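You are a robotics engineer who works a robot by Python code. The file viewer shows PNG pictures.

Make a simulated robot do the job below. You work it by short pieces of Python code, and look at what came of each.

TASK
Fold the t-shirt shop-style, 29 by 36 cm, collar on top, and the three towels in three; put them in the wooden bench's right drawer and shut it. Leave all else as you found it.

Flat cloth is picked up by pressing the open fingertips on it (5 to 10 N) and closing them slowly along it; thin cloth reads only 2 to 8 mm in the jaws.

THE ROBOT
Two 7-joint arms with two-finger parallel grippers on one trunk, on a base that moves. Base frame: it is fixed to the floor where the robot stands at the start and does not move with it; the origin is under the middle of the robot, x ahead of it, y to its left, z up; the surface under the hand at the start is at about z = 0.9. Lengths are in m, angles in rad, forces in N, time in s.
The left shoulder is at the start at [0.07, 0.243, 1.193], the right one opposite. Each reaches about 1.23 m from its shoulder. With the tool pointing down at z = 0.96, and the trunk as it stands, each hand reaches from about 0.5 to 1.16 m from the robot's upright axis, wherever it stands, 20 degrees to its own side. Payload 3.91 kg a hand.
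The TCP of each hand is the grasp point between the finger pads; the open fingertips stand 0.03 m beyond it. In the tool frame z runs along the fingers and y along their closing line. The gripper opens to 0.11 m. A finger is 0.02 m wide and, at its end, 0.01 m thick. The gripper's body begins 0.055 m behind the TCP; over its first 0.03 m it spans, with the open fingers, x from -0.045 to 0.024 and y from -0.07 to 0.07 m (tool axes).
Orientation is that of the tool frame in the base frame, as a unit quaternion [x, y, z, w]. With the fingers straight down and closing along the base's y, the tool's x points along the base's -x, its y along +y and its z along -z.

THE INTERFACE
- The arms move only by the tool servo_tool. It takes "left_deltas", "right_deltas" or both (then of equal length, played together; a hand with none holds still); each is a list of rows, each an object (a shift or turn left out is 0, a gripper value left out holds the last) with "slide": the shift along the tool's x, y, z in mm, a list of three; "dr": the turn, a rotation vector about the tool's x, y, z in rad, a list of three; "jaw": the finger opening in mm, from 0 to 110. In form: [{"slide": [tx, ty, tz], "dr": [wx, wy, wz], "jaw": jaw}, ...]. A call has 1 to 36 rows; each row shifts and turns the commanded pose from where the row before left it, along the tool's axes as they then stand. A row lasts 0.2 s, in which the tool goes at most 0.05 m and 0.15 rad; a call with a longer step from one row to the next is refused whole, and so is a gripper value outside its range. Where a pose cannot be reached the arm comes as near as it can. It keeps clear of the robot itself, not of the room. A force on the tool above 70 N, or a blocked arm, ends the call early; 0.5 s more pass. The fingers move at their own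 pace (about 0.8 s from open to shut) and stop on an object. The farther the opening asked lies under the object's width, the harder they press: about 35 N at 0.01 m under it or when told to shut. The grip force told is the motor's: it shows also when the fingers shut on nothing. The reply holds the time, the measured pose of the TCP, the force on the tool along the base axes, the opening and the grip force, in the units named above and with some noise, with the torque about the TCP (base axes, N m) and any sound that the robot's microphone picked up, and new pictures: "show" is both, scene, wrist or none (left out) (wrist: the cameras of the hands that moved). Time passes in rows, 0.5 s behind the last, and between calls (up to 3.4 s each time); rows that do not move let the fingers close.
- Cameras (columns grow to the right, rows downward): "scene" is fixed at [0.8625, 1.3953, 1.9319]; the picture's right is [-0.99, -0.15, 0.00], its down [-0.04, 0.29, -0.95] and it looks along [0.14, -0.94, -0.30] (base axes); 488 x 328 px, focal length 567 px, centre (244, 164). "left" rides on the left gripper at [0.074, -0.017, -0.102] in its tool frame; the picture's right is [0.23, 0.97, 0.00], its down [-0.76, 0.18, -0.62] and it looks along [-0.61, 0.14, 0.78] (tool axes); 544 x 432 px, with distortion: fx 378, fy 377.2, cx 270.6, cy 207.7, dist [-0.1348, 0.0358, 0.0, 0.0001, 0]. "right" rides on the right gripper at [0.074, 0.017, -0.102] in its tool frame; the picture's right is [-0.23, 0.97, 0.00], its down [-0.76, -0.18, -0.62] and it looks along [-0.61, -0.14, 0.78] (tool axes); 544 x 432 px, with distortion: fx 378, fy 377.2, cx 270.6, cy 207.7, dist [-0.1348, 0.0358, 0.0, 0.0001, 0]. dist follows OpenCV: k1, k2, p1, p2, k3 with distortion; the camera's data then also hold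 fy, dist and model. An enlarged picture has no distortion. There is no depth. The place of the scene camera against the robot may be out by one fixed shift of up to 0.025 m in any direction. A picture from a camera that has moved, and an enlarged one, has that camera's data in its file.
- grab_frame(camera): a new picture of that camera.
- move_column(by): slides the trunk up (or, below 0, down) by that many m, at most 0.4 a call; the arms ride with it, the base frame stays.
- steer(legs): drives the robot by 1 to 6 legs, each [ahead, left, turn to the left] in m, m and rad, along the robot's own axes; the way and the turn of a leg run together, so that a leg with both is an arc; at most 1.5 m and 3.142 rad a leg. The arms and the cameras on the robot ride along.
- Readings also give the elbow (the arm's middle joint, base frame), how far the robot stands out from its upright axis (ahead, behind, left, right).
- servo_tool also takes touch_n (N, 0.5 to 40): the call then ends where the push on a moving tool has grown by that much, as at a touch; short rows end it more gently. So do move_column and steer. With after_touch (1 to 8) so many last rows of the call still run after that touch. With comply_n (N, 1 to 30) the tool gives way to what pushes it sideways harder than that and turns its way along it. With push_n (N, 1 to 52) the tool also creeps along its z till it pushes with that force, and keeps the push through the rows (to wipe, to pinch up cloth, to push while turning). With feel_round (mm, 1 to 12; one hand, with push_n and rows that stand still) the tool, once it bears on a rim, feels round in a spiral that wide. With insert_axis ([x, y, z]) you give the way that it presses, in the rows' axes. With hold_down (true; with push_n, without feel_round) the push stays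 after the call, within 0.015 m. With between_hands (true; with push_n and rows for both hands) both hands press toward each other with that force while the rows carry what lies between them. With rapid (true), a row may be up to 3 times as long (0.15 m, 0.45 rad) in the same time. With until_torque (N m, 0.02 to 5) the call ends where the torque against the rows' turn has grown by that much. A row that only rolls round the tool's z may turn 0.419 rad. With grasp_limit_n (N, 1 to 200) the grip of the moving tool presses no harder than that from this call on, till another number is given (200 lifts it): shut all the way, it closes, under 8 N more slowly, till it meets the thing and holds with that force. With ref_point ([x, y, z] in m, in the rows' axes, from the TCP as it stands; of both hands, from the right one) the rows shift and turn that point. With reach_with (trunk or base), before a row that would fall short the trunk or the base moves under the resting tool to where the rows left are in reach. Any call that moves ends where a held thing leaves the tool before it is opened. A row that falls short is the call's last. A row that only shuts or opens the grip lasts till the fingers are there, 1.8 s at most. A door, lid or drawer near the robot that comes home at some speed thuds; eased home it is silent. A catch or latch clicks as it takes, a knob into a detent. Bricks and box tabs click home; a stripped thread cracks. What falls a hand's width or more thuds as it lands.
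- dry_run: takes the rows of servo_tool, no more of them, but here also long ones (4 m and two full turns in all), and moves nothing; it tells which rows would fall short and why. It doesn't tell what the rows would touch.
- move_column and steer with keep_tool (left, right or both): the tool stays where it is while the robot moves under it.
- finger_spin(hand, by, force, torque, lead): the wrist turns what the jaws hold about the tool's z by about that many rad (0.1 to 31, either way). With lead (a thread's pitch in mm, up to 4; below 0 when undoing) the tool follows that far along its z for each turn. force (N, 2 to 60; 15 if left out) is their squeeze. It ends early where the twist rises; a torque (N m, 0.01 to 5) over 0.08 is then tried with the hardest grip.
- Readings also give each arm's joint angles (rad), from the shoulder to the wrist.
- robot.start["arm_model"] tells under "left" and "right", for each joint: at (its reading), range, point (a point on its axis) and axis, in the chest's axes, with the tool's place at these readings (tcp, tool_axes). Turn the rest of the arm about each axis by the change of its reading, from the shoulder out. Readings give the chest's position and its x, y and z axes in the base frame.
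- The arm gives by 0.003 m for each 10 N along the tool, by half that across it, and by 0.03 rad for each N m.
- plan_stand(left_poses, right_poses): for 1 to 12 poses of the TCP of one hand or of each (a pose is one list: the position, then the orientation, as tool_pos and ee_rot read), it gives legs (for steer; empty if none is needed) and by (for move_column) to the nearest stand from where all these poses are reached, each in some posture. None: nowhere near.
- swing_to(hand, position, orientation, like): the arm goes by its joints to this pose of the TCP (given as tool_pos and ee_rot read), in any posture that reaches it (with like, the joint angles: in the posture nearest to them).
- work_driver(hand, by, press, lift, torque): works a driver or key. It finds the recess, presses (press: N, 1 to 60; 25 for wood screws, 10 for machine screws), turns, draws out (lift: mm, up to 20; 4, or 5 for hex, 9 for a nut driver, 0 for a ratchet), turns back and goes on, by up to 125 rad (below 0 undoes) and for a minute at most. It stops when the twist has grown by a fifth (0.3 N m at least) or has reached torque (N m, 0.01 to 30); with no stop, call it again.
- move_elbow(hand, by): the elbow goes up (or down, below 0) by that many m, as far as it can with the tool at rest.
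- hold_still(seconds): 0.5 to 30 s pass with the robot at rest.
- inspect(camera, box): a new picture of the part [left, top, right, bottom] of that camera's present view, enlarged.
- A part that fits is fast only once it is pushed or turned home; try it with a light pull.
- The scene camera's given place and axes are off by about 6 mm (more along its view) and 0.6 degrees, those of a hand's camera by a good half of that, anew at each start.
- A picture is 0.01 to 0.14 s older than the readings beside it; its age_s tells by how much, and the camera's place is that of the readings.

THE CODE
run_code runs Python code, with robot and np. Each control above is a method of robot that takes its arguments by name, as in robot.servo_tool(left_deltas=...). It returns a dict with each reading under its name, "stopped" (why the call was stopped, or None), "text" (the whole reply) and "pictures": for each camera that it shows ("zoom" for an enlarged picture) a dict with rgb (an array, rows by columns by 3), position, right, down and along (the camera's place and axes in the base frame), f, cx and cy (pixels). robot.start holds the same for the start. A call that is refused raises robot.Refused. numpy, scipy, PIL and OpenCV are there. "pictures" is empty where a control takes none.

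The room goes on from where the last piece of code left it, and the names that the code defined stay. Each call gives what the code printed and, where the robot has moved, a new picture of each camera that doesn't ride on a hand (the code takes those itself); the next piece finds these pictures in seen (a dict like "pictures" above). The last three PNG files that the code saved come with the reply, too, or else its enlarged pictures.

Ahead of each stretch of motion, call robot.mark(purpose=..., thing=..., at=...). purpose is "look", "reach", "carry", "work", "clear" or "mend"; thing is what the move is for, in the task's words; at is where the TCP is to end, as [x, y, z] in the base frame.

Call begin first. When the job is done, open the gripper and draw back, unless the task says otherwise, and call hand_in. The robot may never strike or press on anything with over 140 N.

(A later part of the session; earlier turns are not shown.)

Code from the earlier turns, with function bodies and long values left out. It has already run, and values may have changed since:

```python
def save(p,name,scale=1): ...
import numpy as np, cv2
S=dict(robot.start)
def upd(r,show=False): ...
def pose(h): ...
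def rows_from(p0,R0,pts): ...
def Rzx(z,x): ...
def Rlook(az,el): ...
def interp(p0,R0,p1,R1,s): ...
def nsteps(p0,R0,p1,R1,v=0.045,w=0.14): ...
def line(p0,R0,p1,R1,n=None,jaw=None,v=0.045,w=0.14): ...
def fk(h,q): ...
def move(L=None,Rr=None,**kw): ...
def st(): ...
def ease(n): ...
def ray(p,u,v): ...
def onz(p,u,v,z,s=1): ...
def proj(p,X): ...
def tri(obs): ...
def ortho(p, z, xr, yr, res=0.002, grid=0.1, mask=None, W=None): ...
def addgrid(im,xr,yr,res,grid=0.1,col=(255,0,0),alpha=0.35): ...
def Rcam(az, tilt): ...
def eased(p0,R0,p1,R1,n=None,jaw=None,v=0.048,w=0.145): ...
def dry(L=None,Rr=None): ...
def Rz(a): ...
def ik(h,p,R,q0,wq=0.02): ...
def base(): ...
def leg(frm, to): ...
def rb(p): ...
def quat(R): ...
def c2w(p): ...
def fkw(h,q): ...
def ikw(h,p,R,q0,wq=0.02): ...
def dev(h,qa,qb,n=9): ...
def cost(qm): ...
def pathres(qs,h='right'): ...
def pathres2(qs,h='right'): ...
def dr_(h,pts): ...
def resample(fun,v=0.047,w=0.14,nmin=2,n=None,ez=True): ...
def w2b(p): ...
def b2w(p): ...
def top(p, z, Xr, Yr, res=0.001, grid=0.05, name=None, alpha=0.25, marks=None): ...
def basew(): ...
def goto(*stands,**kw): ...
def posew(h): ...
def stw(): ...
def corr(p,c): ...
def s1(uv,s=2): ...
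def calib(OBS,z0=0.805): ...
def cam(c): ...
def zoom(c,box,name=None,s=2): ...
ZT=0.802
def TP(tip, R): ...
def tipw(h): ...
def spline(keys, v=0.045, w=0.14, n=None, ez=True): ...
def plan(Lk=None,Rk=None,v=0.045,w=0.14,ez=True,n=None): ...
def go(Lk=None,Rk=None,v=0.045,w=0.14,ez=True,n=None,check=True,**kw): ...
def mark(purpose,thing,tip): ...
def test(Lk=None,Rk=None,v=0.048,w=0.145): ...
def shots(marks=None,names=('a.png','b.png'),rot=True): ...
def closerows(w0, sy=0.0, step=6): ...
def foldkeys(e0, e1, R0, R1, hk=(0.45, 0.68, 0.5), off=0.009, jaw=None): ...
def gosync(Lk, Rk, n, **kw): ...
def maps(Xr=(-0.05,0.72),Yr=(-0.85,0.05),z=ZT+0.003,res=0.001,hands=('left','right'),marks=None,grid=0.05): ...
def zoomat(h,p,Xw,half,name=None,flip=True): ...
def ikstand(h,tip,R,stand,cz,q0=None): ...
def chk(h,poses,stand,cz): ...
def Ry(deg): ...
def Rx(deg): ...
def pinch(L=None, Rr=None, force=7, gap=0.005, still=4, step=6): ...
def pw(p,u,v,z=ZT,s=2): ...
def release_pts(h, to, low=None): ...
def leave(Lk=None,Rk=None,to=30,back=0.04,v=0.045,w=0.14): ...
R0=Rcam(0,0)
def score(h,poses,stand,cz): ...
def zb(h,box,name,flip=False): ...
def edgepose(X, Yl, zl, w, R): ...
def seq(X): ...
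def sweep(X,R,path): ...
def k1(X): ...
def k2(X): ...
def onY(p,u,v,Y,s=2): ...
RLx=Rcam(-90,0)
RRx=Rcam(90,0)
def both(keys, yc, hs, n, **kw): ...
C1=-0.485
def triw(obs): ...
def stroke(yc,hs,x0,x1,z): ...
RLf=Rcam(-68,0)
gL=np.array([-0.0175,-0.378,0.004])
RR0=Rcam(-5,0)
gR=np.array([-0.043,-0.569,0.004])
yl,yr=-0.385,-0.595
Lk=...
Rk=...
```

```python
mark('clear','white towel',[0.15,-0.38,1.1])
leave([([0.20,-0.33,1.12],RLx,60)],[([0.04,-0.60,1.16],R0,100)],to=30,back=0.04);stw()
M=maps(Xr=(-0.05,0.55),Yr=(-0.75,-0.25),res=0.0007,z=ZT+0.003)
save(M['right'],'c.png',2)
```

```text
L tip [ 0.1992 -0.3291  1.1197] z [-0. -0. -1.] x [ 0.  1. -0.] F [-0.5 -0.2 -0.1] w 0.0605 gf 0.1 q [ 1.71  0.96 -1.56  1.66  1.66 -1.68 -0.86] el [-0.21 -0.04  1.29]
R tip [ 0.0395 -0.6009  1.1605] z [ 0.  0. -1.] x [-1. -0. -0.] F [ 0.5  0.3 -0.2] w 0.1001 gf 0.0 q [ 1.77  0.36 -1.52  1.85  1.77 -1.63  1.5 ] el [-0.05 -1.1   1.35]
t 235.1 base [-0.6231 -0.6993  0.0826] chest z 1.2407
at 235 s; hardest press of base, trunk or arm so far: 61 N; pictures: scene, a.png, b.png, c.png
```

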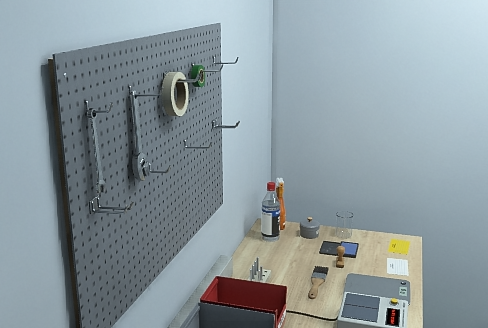

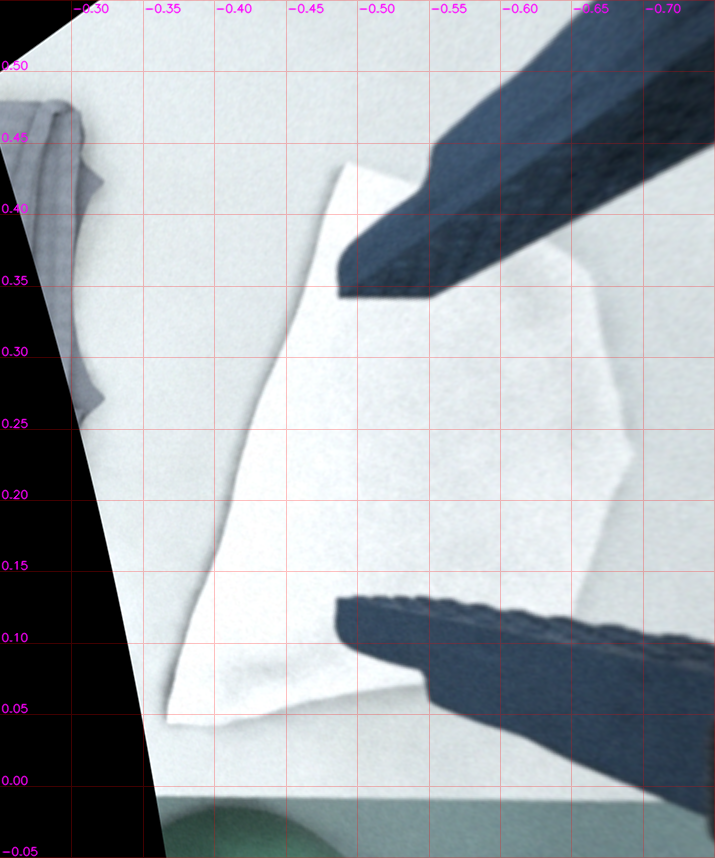

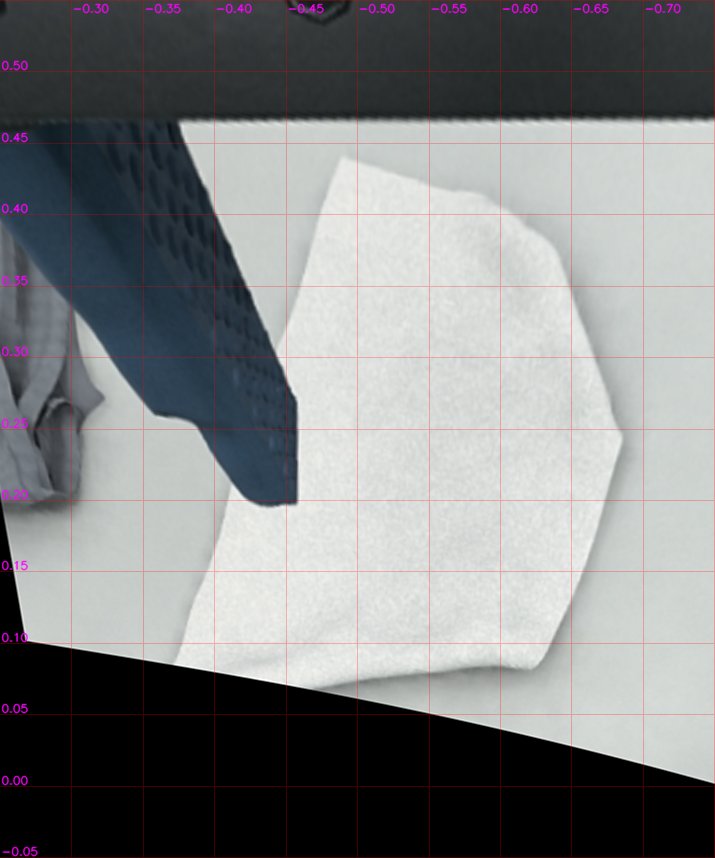

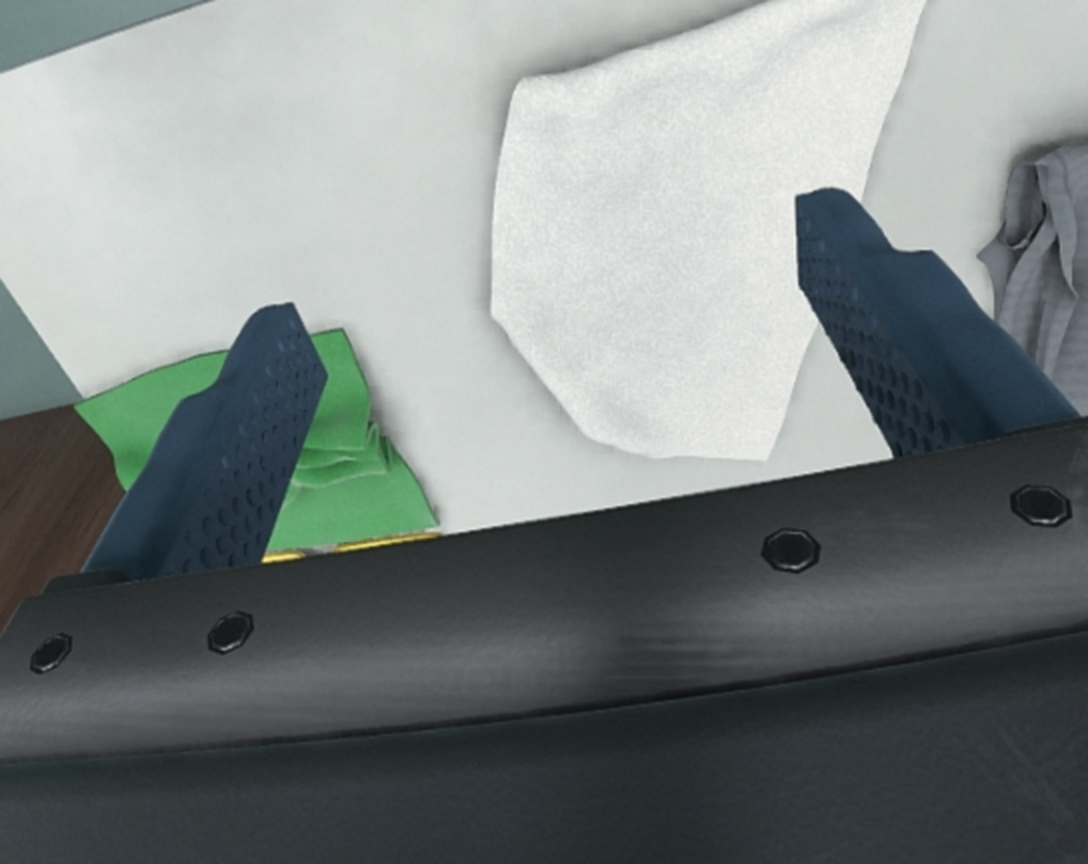

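```python
print([pw(M['left'],*((proj(M['left'],w2b(q))+0.5)*2-0.5),0.804) for q in([0.043,-0.366,0.805],)])
mark('mend','white towel: spread it by its long edge',[0.066,-0.391,ZT])
goto((-0.48,-0.55,0));stw()
Rq=Rcam(-17,0)
gL=np.array([0.068,-0.391,ZT+0.002]);gR=np.array([0.403,-0.499,ZT+0.002])
gosync([(gL+[0.04,0.05,0.15],Rcam(-35,0),32),(gL+[0,0,0.03],Rq,32)],[(gR+[-0.04,0,0.15],Rcam(-12,0),32),(gR+[0,0,0.03],Rq,32)],12);stw()
H=shots([g+s_*0.016*Rq[:,1] for g in(gL,gR) for s_ in(-1,0,1)])
```

```text
[array([ 0.0427, -0.3663,  0.804 ])]
L tip [ 0.3463 -0.1852  1.1191] z [-0.  0. -1.] x [0.01 1.   0.  ] F [ 0.1 -0.4  0. ] w 0.0605 gf 0.0 q [ 1.71  0.96 -1.56  1.66  1.65 -1.68 -0.86] el [-0.07  0.11  1.29]
R tip [ 0.1862 -0.4565  1.1599] z [ 0.  0. -1.] x [-1.  0. -0.] F [ 0.6  0.3 -0.2] w 0.1001 gf 0.1 q [ 1.77  0.36 -1.52  1.85  1.77 -1.64  1.5 ] el [ 0.1  -0.95  1.35]
t 237.9 base [-0.4777 -0.5511 -0.3185] chest z 1.2407
L tip [ 0.068  -0.3922  0.8338] z [-0. -0. -1.] x [-0.96  0.29  0.  ] F [-0.1 -0.2  0. ] w 0.0324 gf 0.1 q [ 1.36  0.89 -1.76  2.28  1.23 -1.4   1.14] el [-0.05  0.09  1.16]
R tip [ 0.402  -0.4994  0.8334] z [-0. -0. -1.] x [-0.96  0.29  0.  ] F [ 0.5  0.3 -0.1] w 0.0324 gf 0.1 q [ 1.44  0.27 -1.71  1.31  1.48 -1.37  1.34] el [ 0.12 -0.91  1.17]
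t 241.3 base [-0.4778 -0.5512 -0.3185] chest z 1.2408
at 241 s; hardest press of base, trunk or arm so far: 61 N; pictures: scene, a.png, b.png
```

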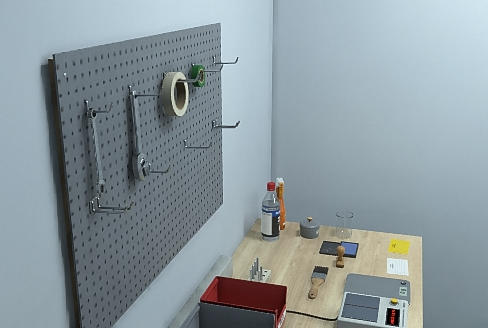

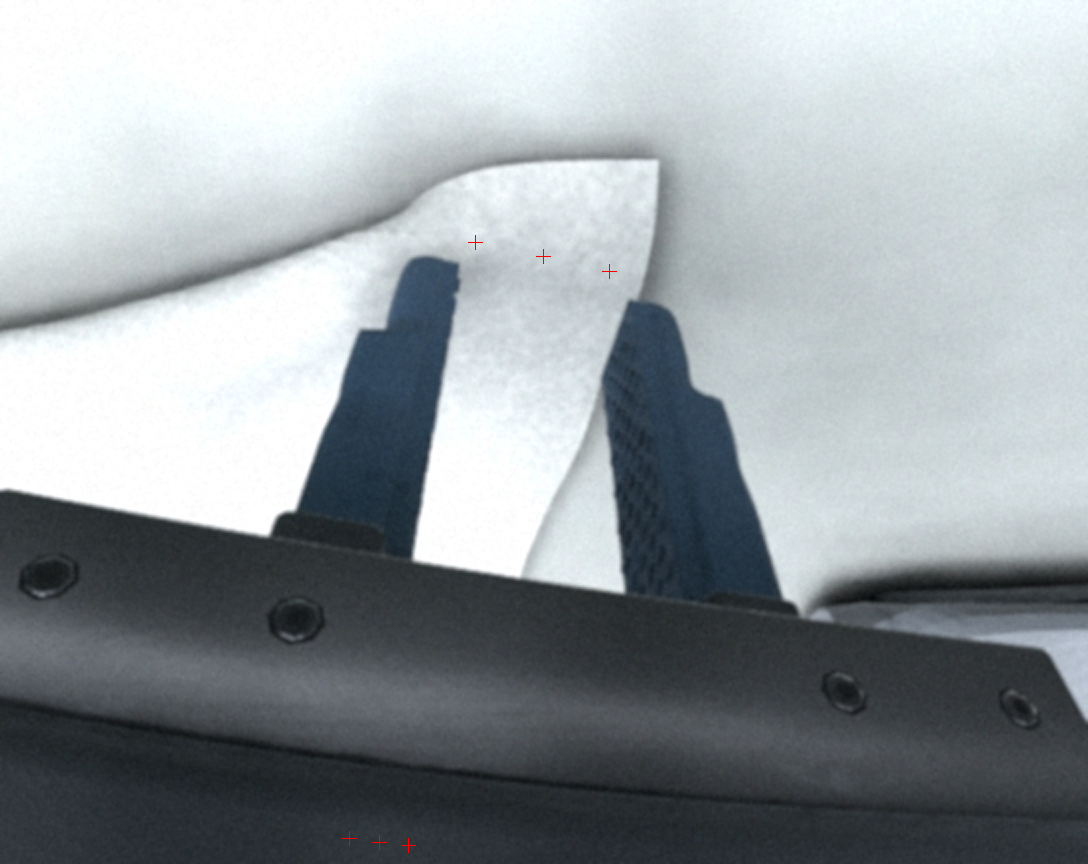

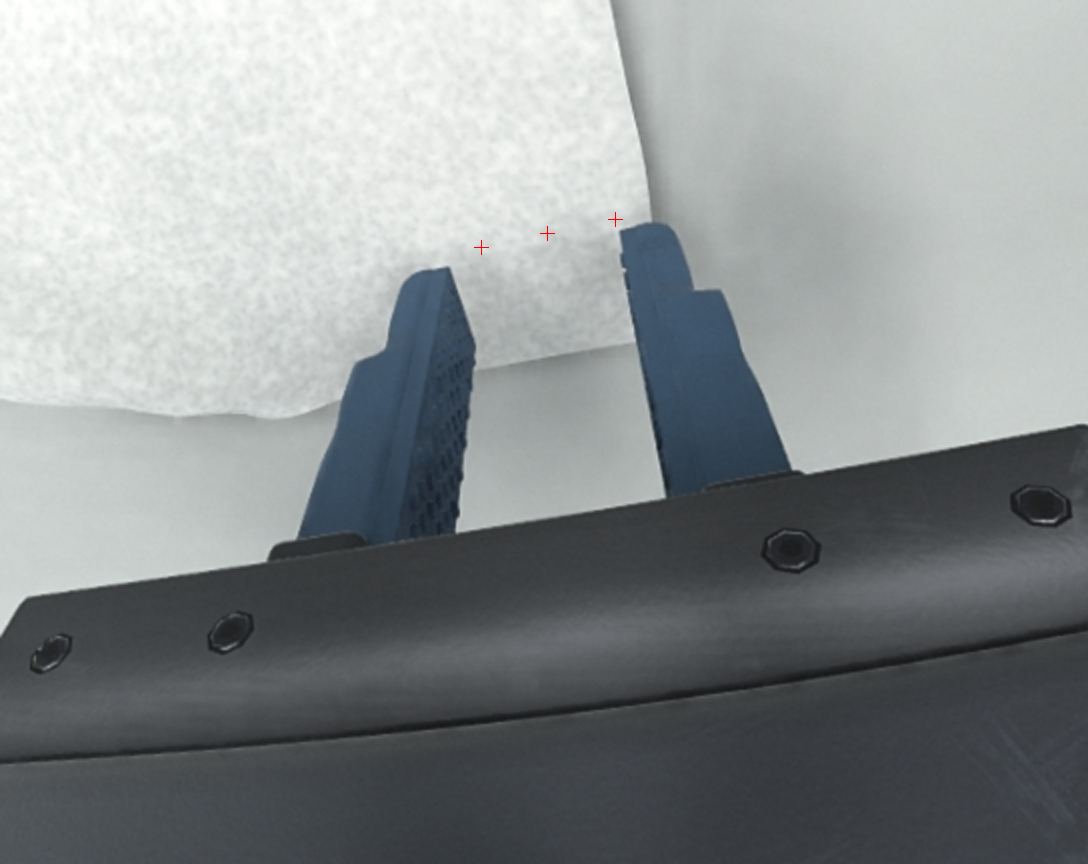

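```python
gL=gL+0.003*Rq[:,1];gR=gR+0.003*Rq[:,1]
pinch((gL,Rq,32,-0.7),(gR,Rq,32,-0.7),force=7);stw()
if min(S['left_grip_width'],S['right_grip_width'])>0.002:
    pl,Rl=tipw('left');pr,Rr=tipw('right');d=np.linalg.norm(pr-pl);print(d)
    xl=0.075;xr=xl+d
    gosync([(pl+[0,-0.005,0.04],Rq),([0.068,-0.49,0.97],Rcam(-12,0)),([xl,-0.63,1.10],R0)],[(pr+[0,-0.005,0.04],Rq),([0.068+d*0.985,-0.55,0.97],Rcam(-12,0)),([xr,-0.63,1.10],R0)],14);stw()
H=shots()
```

```text
contact {'left': (array([ 0.068 , -0.3882,  0.8036]), [-2.3, 0.4, 7.9]), 'right': (array([ 0.4044, -0.4966,  0.8048]), [0.7, 0.5, 5.8])}
L tip [ 0.0659 -0.3973  0.8038] z [ 0. -0. -1.] x [-0.96  0.29 -0.  ] F [2.  0.9 6.1] w 0.0032 gf 35.3 q [ 1.32  0.87 -1.77  2.25  1.18 -1.38  1.14] el [-0.04  0.08  1.14]
R tip [ 0.4012 -0.5045  0.8047] z [ 0.  0. -1.] x [-0.96  0.29 -0.  ] F [-0.   2.3  6.8] w 0.0036 gf 35.5 q [ 1.42  0.27 -1.73  1.29  1.47 -1.33  1.34] el [ 0.11 -0.91  1.15]
t 244.7 base [-0.4778 -0.5512 -0.3185] chest z 1.2397
0.35209595599333515
L tip [ 0.0747 -0.6308  1.0962] z [-0.  0. -1.] x [-1. -0.  0.] F [ 1.7 -0.3 -0.1] w 0.0032 gf 35.4 q [ 1.64  0.4  -1.47  2.12  1.68 -1.65  1.73] el [ 0.1  -0.13  1.28]
R tip [ 0.4264 -0.6301  1.0969] z [-0.  0. -1.] x [-1.  0.  0.] F [-0.9  0.3 -0.3] w 0.0032 gf 34.7 q [ 1.69  0.47 -1.59  1.4   1.66 -1.61  0.93] el [ 0.09 -1.01  1.3 ]
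t 248.7 base [-0.4778 -0.5513 -0.3185] chest z 1.2407
at 250 s; hardest press of base, trunk or arm so far: 61 N; pictures: scene, a.png, b.png
```

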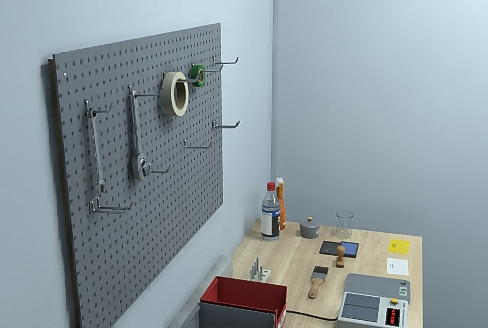

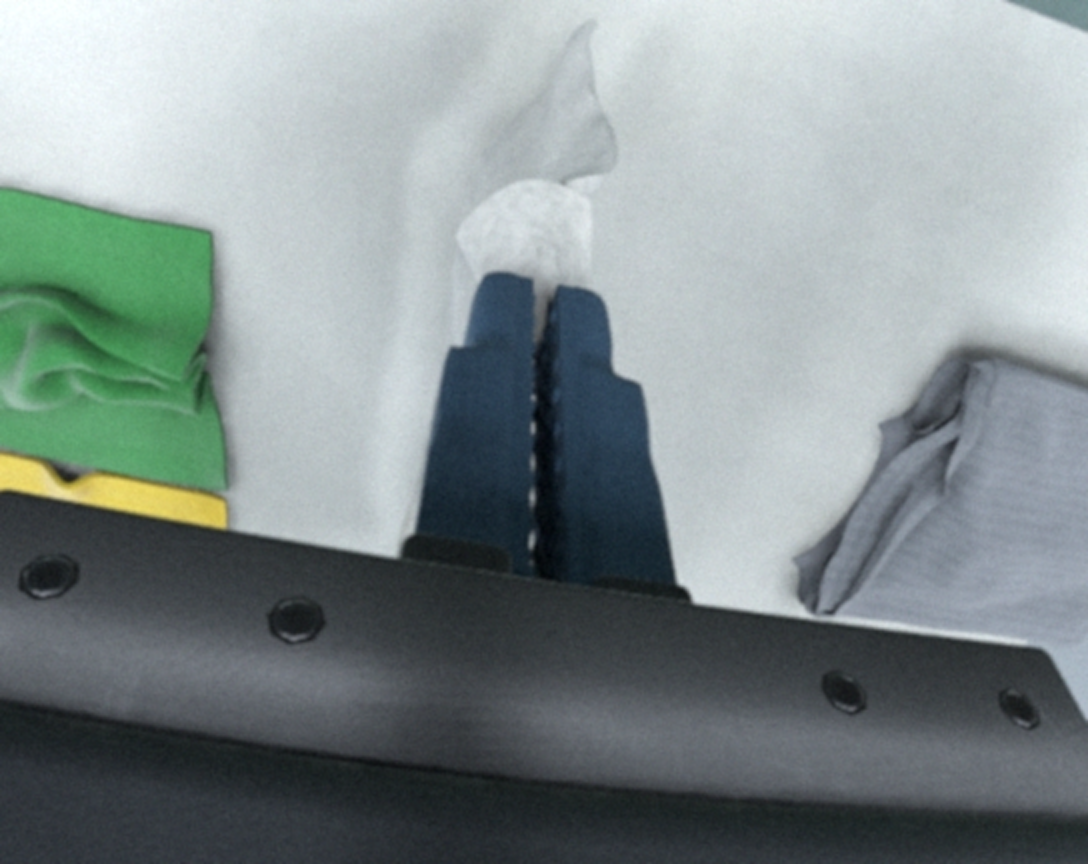

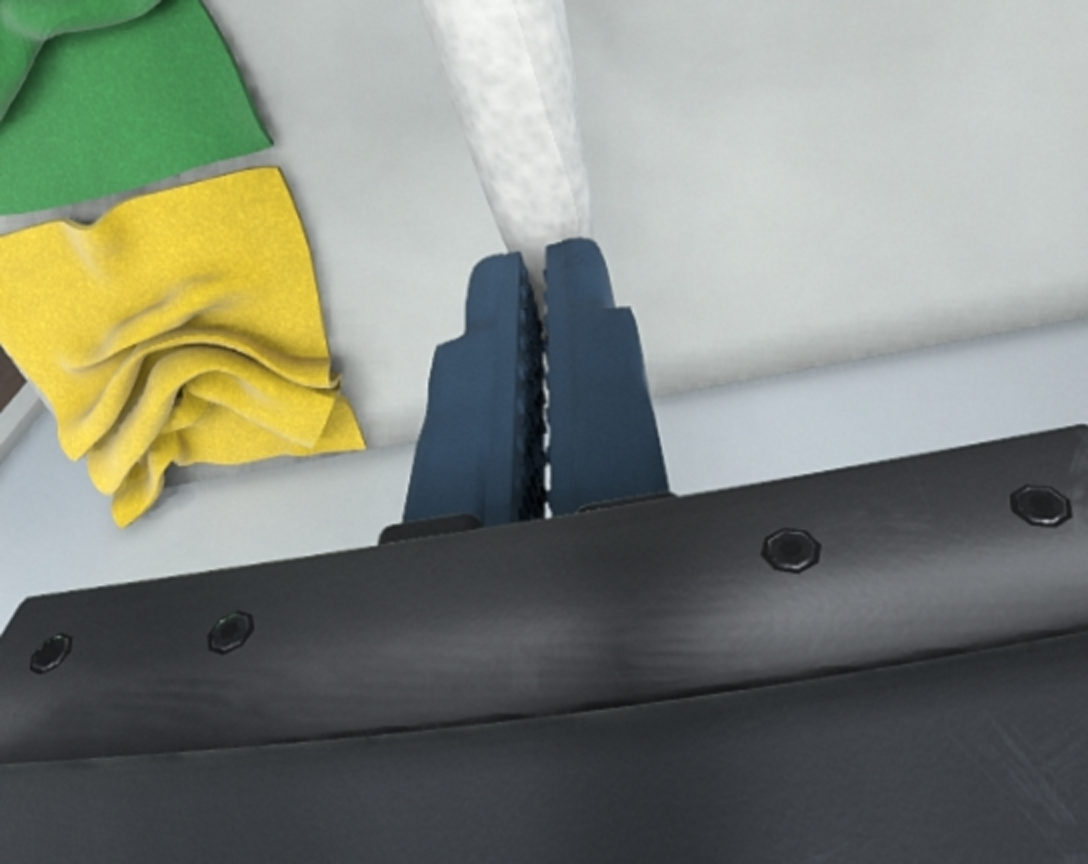

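```python
xl,xr=0.076,0.4255
def kk(x): return [([x,-0.685,1.06],Rx(-5)@R0),([x,-0.65,1.005],Rx(-12)@R0),([x,-0.54,0.90],Rx(-22)@R0),([x,-0.44,0.83],Rx(-30)@R0),([x,-0.397,0.816],Rx(-32)@R0)]
gosync(kk(xl),kk(xr),18)
mark('clear','white towel',[0.2,-0.33,1.08])
leave([([0.12,-0.34,0.95],Rcam(-35,0),32),([0.17,-0.36,1.08],RLx,32)],[([0.38,-0.45,0.96],Rcam(30,0),32),([0.24,-0.63,1.08],RRx,32)],to=28,back=0.04);stw()
M=maps(Xr=(-0.05,0.55),Yr=(-0.75,-0.25),res=0.0007,z=ZT+0.003)
```

```text
L tip [ 0.1701 -0.3605  1.0793] z [ 0. -0. -1.] x [ 0.01  1.   -0.  ] F [-0.2 -0.2  0.1] w 0.032 gf 0.1 q [ 1.62  0.92 -1.49  2.13  1.65 -1.65 -0.35] el [-0.05  0.09  1.26]
R tip [ 0.2392 -0.6322  1.0797] z [ 0. -0. -1.] x [ 0. -1.  0.] F [0.7 0.3 0. ] w 0.032 gf 0.0 q [ 1.67  0.65 -1.56  1.92  1.66 -1.61 -0.31] el [ 0.04 -1.1   1.28]
t 263.2 base [-0.4778 -0.5512 -0.3185] chest z 1.2398
at 263 s; hardest press of base, trunk or arm so far: 61 N; pictures: scene, a.png, b.png
```

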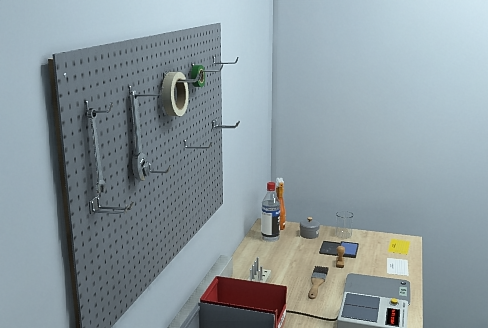

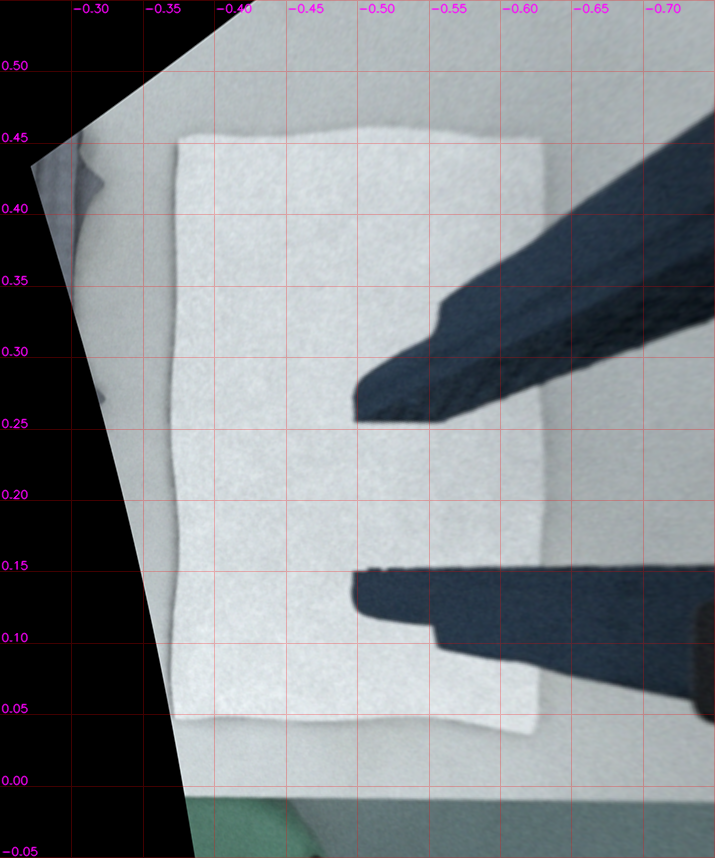

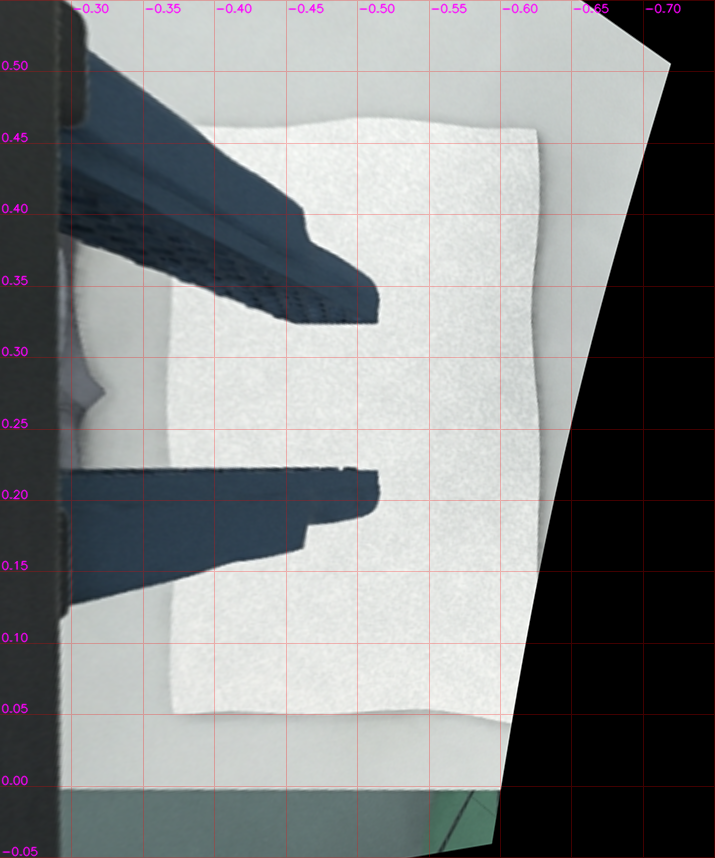

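```python
mark('reach','white towel',[0.07,-0.40,ZT])
goto((-0.635,-0.70,0));stw()
gL=np.array([0.0695,-0.400,ZT+0.002]);gR=np.array([0.0625,-0.597,ZT+0.002])
gosync([(gL+[-0.01,-0.01,0.1],RLx,31),(gL+[0,0,0.02],RLx,31)],[(gR+[0,-0.02,0.1],RRx,31),(gR+[0,0,0.02],RRx,31)],10);stw()
H=shots([g+[d,0,0] for g in(gL,gR) for d in(-0.0155,0,0.0155)])
```

```text
L tip [ 0.0087 -0.5087  1.0808] z [ 0. -0. -1.] x [ 0.01  1.   -0.  ] F [ 0.  -0.2  0.1] w 0.032 gf 0.1 q [ 1.62  0.92 -1.49  2.13  1.65 -1.65 -0.35] el [-0.21 -0.05  1.26]
R tip [ 0.0785 -0.7806  1.0809] z [ 0. -0. -1.] x [ 0. -1.  0.] F [ 0.6 -0.  -0.2] w 0.032 gf 0.0 q [ 1.67  0.65 -1.56  1.92  1.66 -1.61 -0.31] el [-0.12 -1.24  1.28]
t 265.4 base [-0.6359 -0.6999 -0.4331] chest z 1.2399
L tip [ 0.0704 -0.3991  0.8234] z [ 0. -0. -1.] x [ 0.  1. -0.] F [0. 0. 0.] w 0.032 gf 0.1 q [ 1.35  1.   -1.66  1.92  1.35 -1.35 -0.61] el [-0.25 -0.02  1.16]
R tip [ 0.0647 -0.5969  0.8236] z [ 0. -0. -1.] x [ 0. -1.  0.] F [0.4 0.1 0. ] w 0.032 gf 0.1 q [ 1.41  0.32 -1.74  1.72  1.38 -1.38 -0.14] el [-0.05 -1.08  1.15]
t 268.7 base [-0.6358 -0.6996 -0.4331] chest z 1.2398
at 269 s; hardest press of base, trunk or arm so far: 61 N; pictures: scene, a.png, b.png
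```

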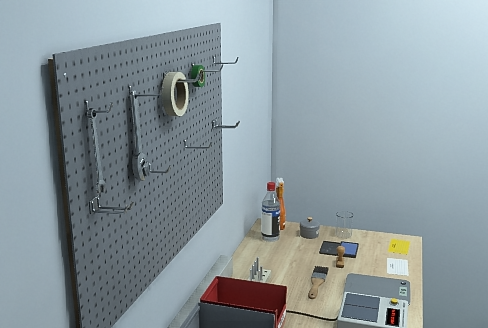

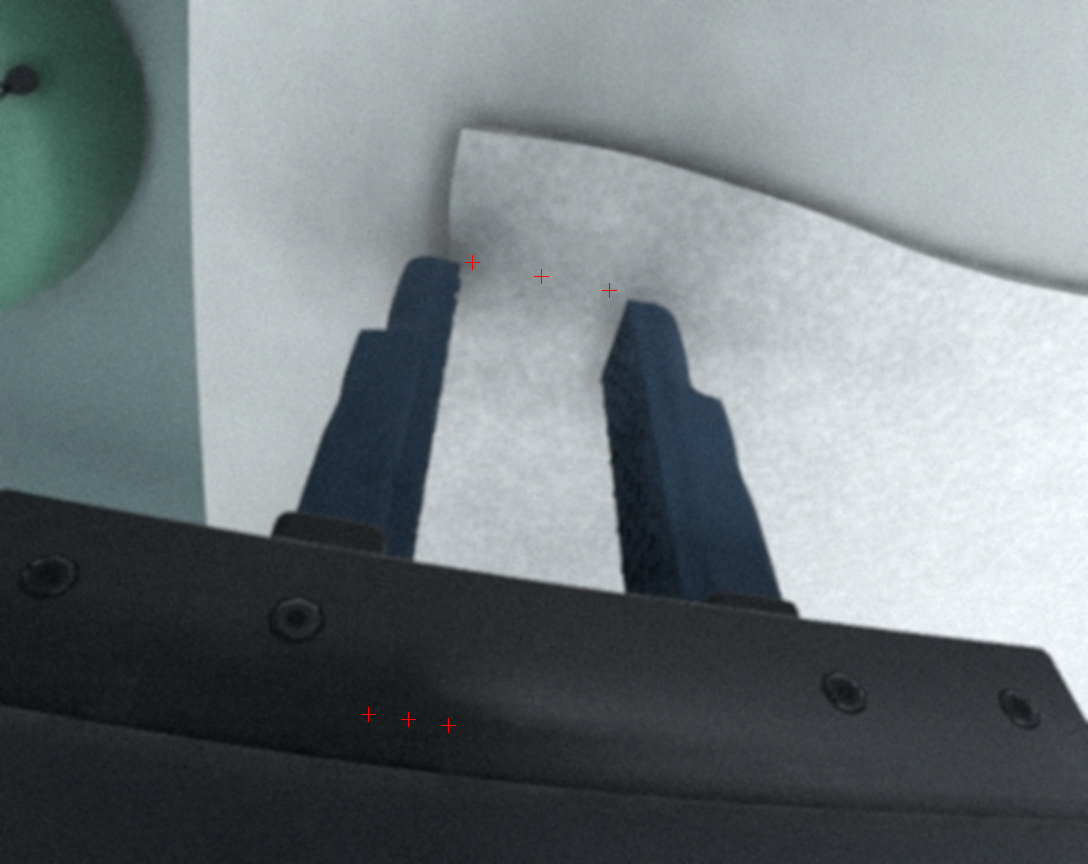

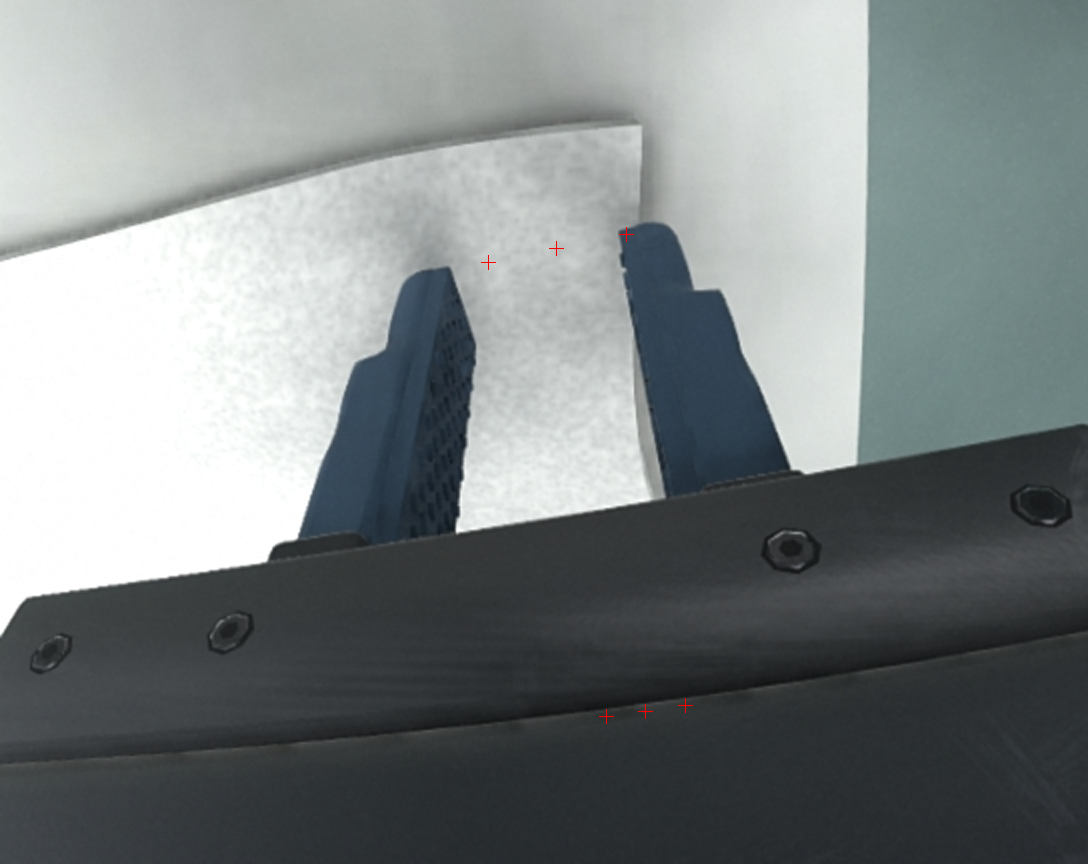

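```python
gR[0]+=0.002
def held(): return min(S['left_grip_width'],S['right_grip_width'])>0.0015
pinch((gL,RLx,32,0.6),(gR,RRx,32,-0.6),force=7);stw()
def firstfold(yc,hs,pre=()):
    both(list(pre)+[(-0.065,0.856,-15),(-0.123,0.858,0),(-0.09,0.878,14),(-0.035,0.882,26),(0.018,0.856,36),(0.05,0.829,40)],yc,hs,24 if pre else 20)
if held():
    C1=-0.4985
    mark('work','white towel: first fold',[0.05,C1,0.829])
    firstfold(C1,0.098,pre=[(0.055,0.82,-8),(0.0,0.848,-18)]);stw()
    mark('clear','white towel',[0.15,C1+0.098,0.96])
    leave([([0.15,C1+0.098,0.96],RLx,32)],[([0.15,C1-0.098,0.96],RRx,32)],to=30,back=0.04);stw()
M=maps(Xr=(-0.1,0.4),Yr=(-0.7,-0.25),res=0.0006,z=ZT+0.003,grid=0.025)
```

```text
contact {'left': (array([ 0.0698, -0.4001,  0.8034]), [-1.2, 0.8, 6.9]), 'right': (array([ 0.064 , -0.5967,  0.8047]), [-0.8, 0.8, 6.9])}
L tip [ 0.0778 -0.3998  0.8034] z [ 0.  0. -1.] x [-0.01  1.    0.  ] F [-2.   0.2  8. ] w 0.0065 gf 4.4 q [ 1.32  0.98 -1.66  1.89  1.33 -1.34 -0.62] el [-0.24 -0.03  1.16]
R tip [ 0.0719 -0.5961  0.8047] z [-0.  0. -1.] x [-0.01 -1.   -0.  ] F [-1.  -0.   7.5] w 0.0 gf 22.4 q [ 1.39  0.31 -1.74  1.68  1.36 -1.37 -0.16] el [-0.05 -1.07  1.14]
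t 272.2 base [-0.6357 -0.6997 -0.4331] chest z 1.2399
at 272 s; hardest press of base, trunk or arm so far: 61 N; pictures: scene, a.png, b.png
```

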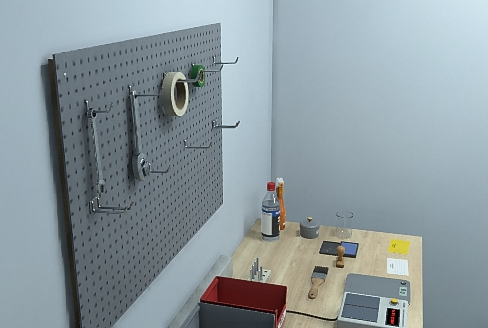

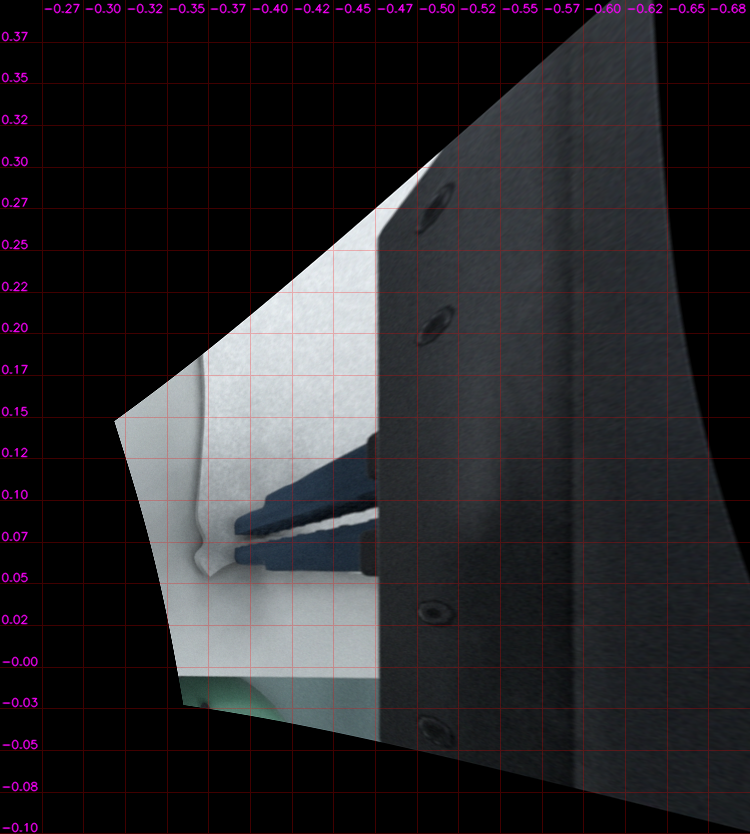

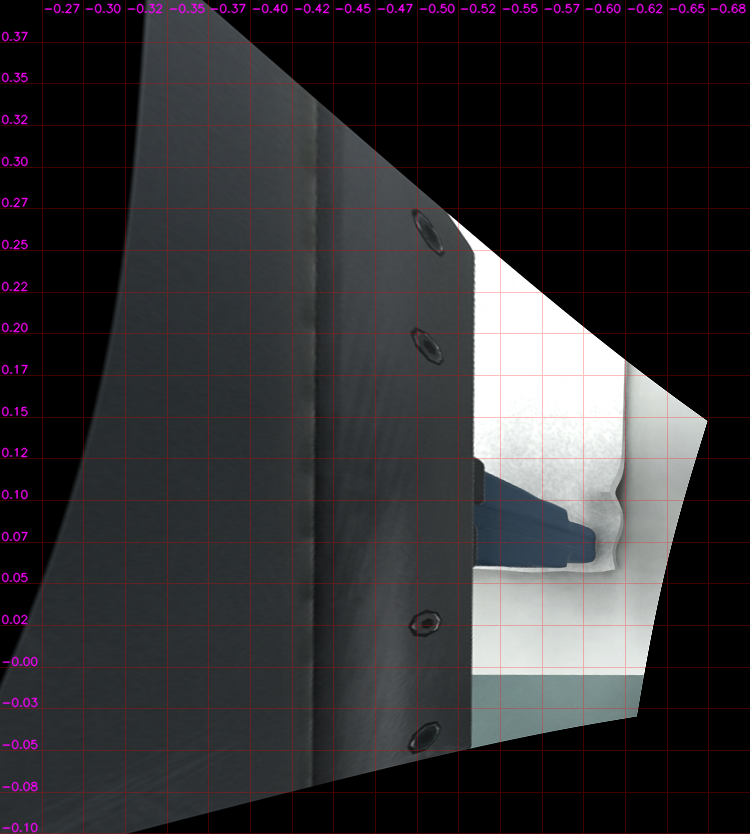

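```python
pr,Rr=tipw('right')
mark('mend','white towel: pinch the near right corner again',[0.075,-0.597,ZT])
gosync(None,[(pr+[0,0,0.012],Rr,0),([0.074,-0.597,0.824],RRx,36)],6);stw()
H=shots([[0.056,-0.597,0.804],[0.092,-0.597,0.804]])
```

```text
L tip [ 0.078  -0.3999  0.8034] z [ 0.  0. -1.] x [-0.01  1.    0.  ] F [-1.3  0.5  6.9] w 0.0065 gf 4.0 q [ 1.32  0.98 -1.66  1.89  1.33 -1.34 -0.61] el [-0.24 -0.03  1.16]
R tip [ 0.0738 -0.5983  0.8208] z [-0. -0. -1.] x [ 0. -1.  0.] F [ 0.5  0.1 -0.1] w 0.036 gf 0.1 q [ 1.4   0.32 -1.72  1.7   1.38 -1.39 -0.17] el [-0.05 -1.08  1.15]
t 273.7 base [-0.6357 -0.6997 -0.4331] chest z 1.2399
at 274 s; hardest press of base, trunk or arm so far: 61 N; pictures: scene, a.png, b.png
```

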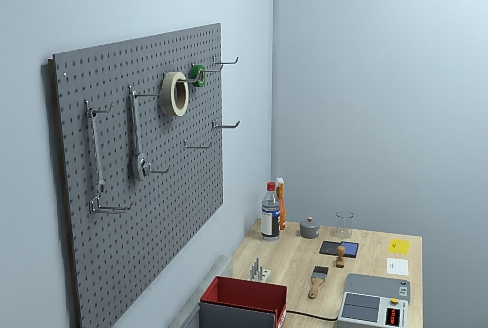

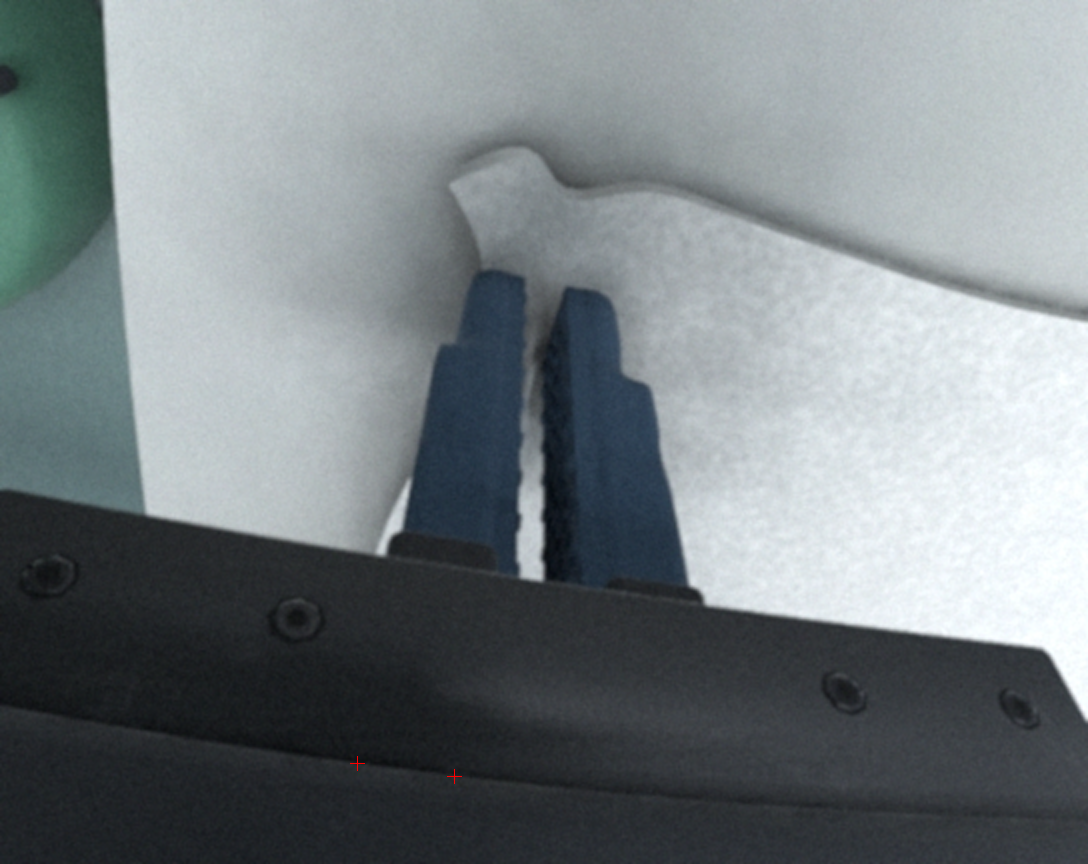

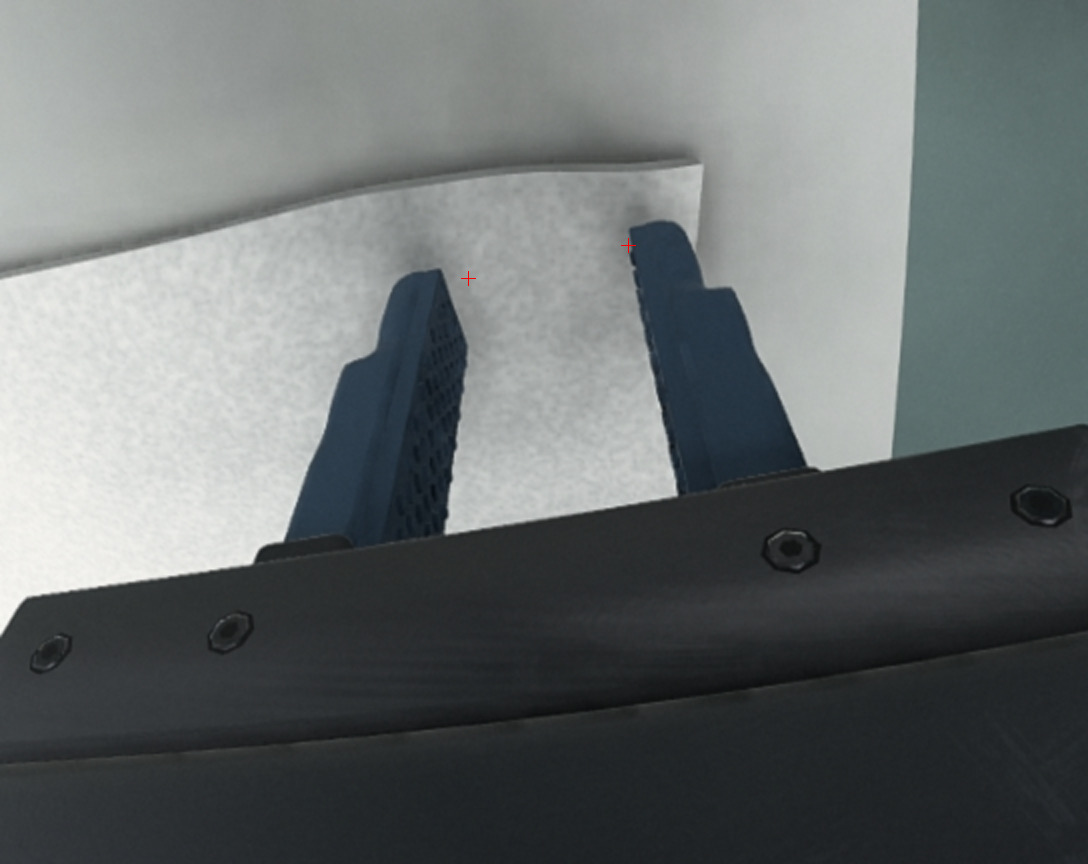

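```python
gR=np.array([0.0655,-0.597,ZT+0.002])
pinch(None,(gR,Ry(0.6)@RRx,36,-0.6),force=8);stw()
if held():
    C1=-0.4985
    mark('work','white towel: first fold',[0.05,C1,0.829])
    firstfold(C1,0.098,pre=[(0.055,0.82,-8),(0.0,0.848,-18)]);stw()
    mark('clear','white towel',[0.15,C1+0.098,0.96])
    leave([([0.15,C1+0.098,0.96],RLx,36)],[([0.15,C1-0.098,0.96],RRx,36)],to=30,back=0.04);stw()
M=maps(Xr=(-0.1,0.4),Yr=(-0.7,-0.25),res=0.0006,z=ZT+0.003,grid=0.025)
```

```text
contact {'right': (array([ 0.0662, -0.5966,  0.8046]), [0.4, -1.1, 7.4])}
L tip [ 0.0779 -0.3999  0.8034] z [ 0.  0. -1.] x [-0.01  1.    0.  ] F [-1.1  0.4  7.1] w 0.0065 gf 4.1 q [ 1.32  0.98 -1.66  1.89  1.33 -1.34 -0.61] el [-0.24 -0.03  1.16]
R tip [ 0.075  -0.596   0.8055] z [-0. -0. -1.] x [ 0. -1.  0.] F [-1.7 -0.1  8.3] w 0.005 gf 7.7 q [ 1.38  0.31 -1.73  1.68  1.36 -1.38 -0.18] el [-0.05 -1.07  1.14]
t 277.1 base [-0.6357 -0.6997 -0.4331] chest z 1.2399
L tip [ 0.0503 -0.4008  0.8265] z [-0.64  0.   -0.77] x [0. 1. 0.] F [-0.3 -0.9  0.3] w 0.0029 gf 34.4 q [ 1.34  0.82 -1.67  1.58  1.88 -1.8  -0.79] el [-0.18 -0.09  1.14]
R tip [ 0.0502 -0.5971  0.8259] z [-0.64  0.01 -0.77] x [-0. -1. -0.] F [ 0.4  0.3 -0.2] w 0.005 gf 6.4 q [ 1.28  0.23 -1.6   1.36  1.94 -1.71 -0.43] el [-0.06 -1.03  1.09]
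t 282.4 base [-0.6357 -0.6997 -0.4331] chest z 1.2396
L tip [ 0.1498 -0.4001  0.9596] z [-0.01 -0.   -1.  ] x [-0.  1. -0.] F [ 0.2 -0.3  0.3] w 0.036 gf 0.1 q [ 1.5   0.93 -1.58  1.79  1.52 -1.52 -0.7 ] el [-0.21 -0.05  1.22]
R tip [ 0.1507 -0.5967  0.9598] z [-0. -0. -1.] x [ 0. -1.  0.] F [0.5 0.2 0. ] w 0.036 gf 0.1 q [ 1.52  0.3  -1.61  1.57  1.52 -1.52 -0.3 ] el [-0.04 -1.07  1.22]
t 285.7 base [-0.6358 -0.6996 -0.3185] chest z 1.2393
at 286 s; hardest press of base, trunk or arm so far: 61 N; pictures: scene, a.png, b.png
```

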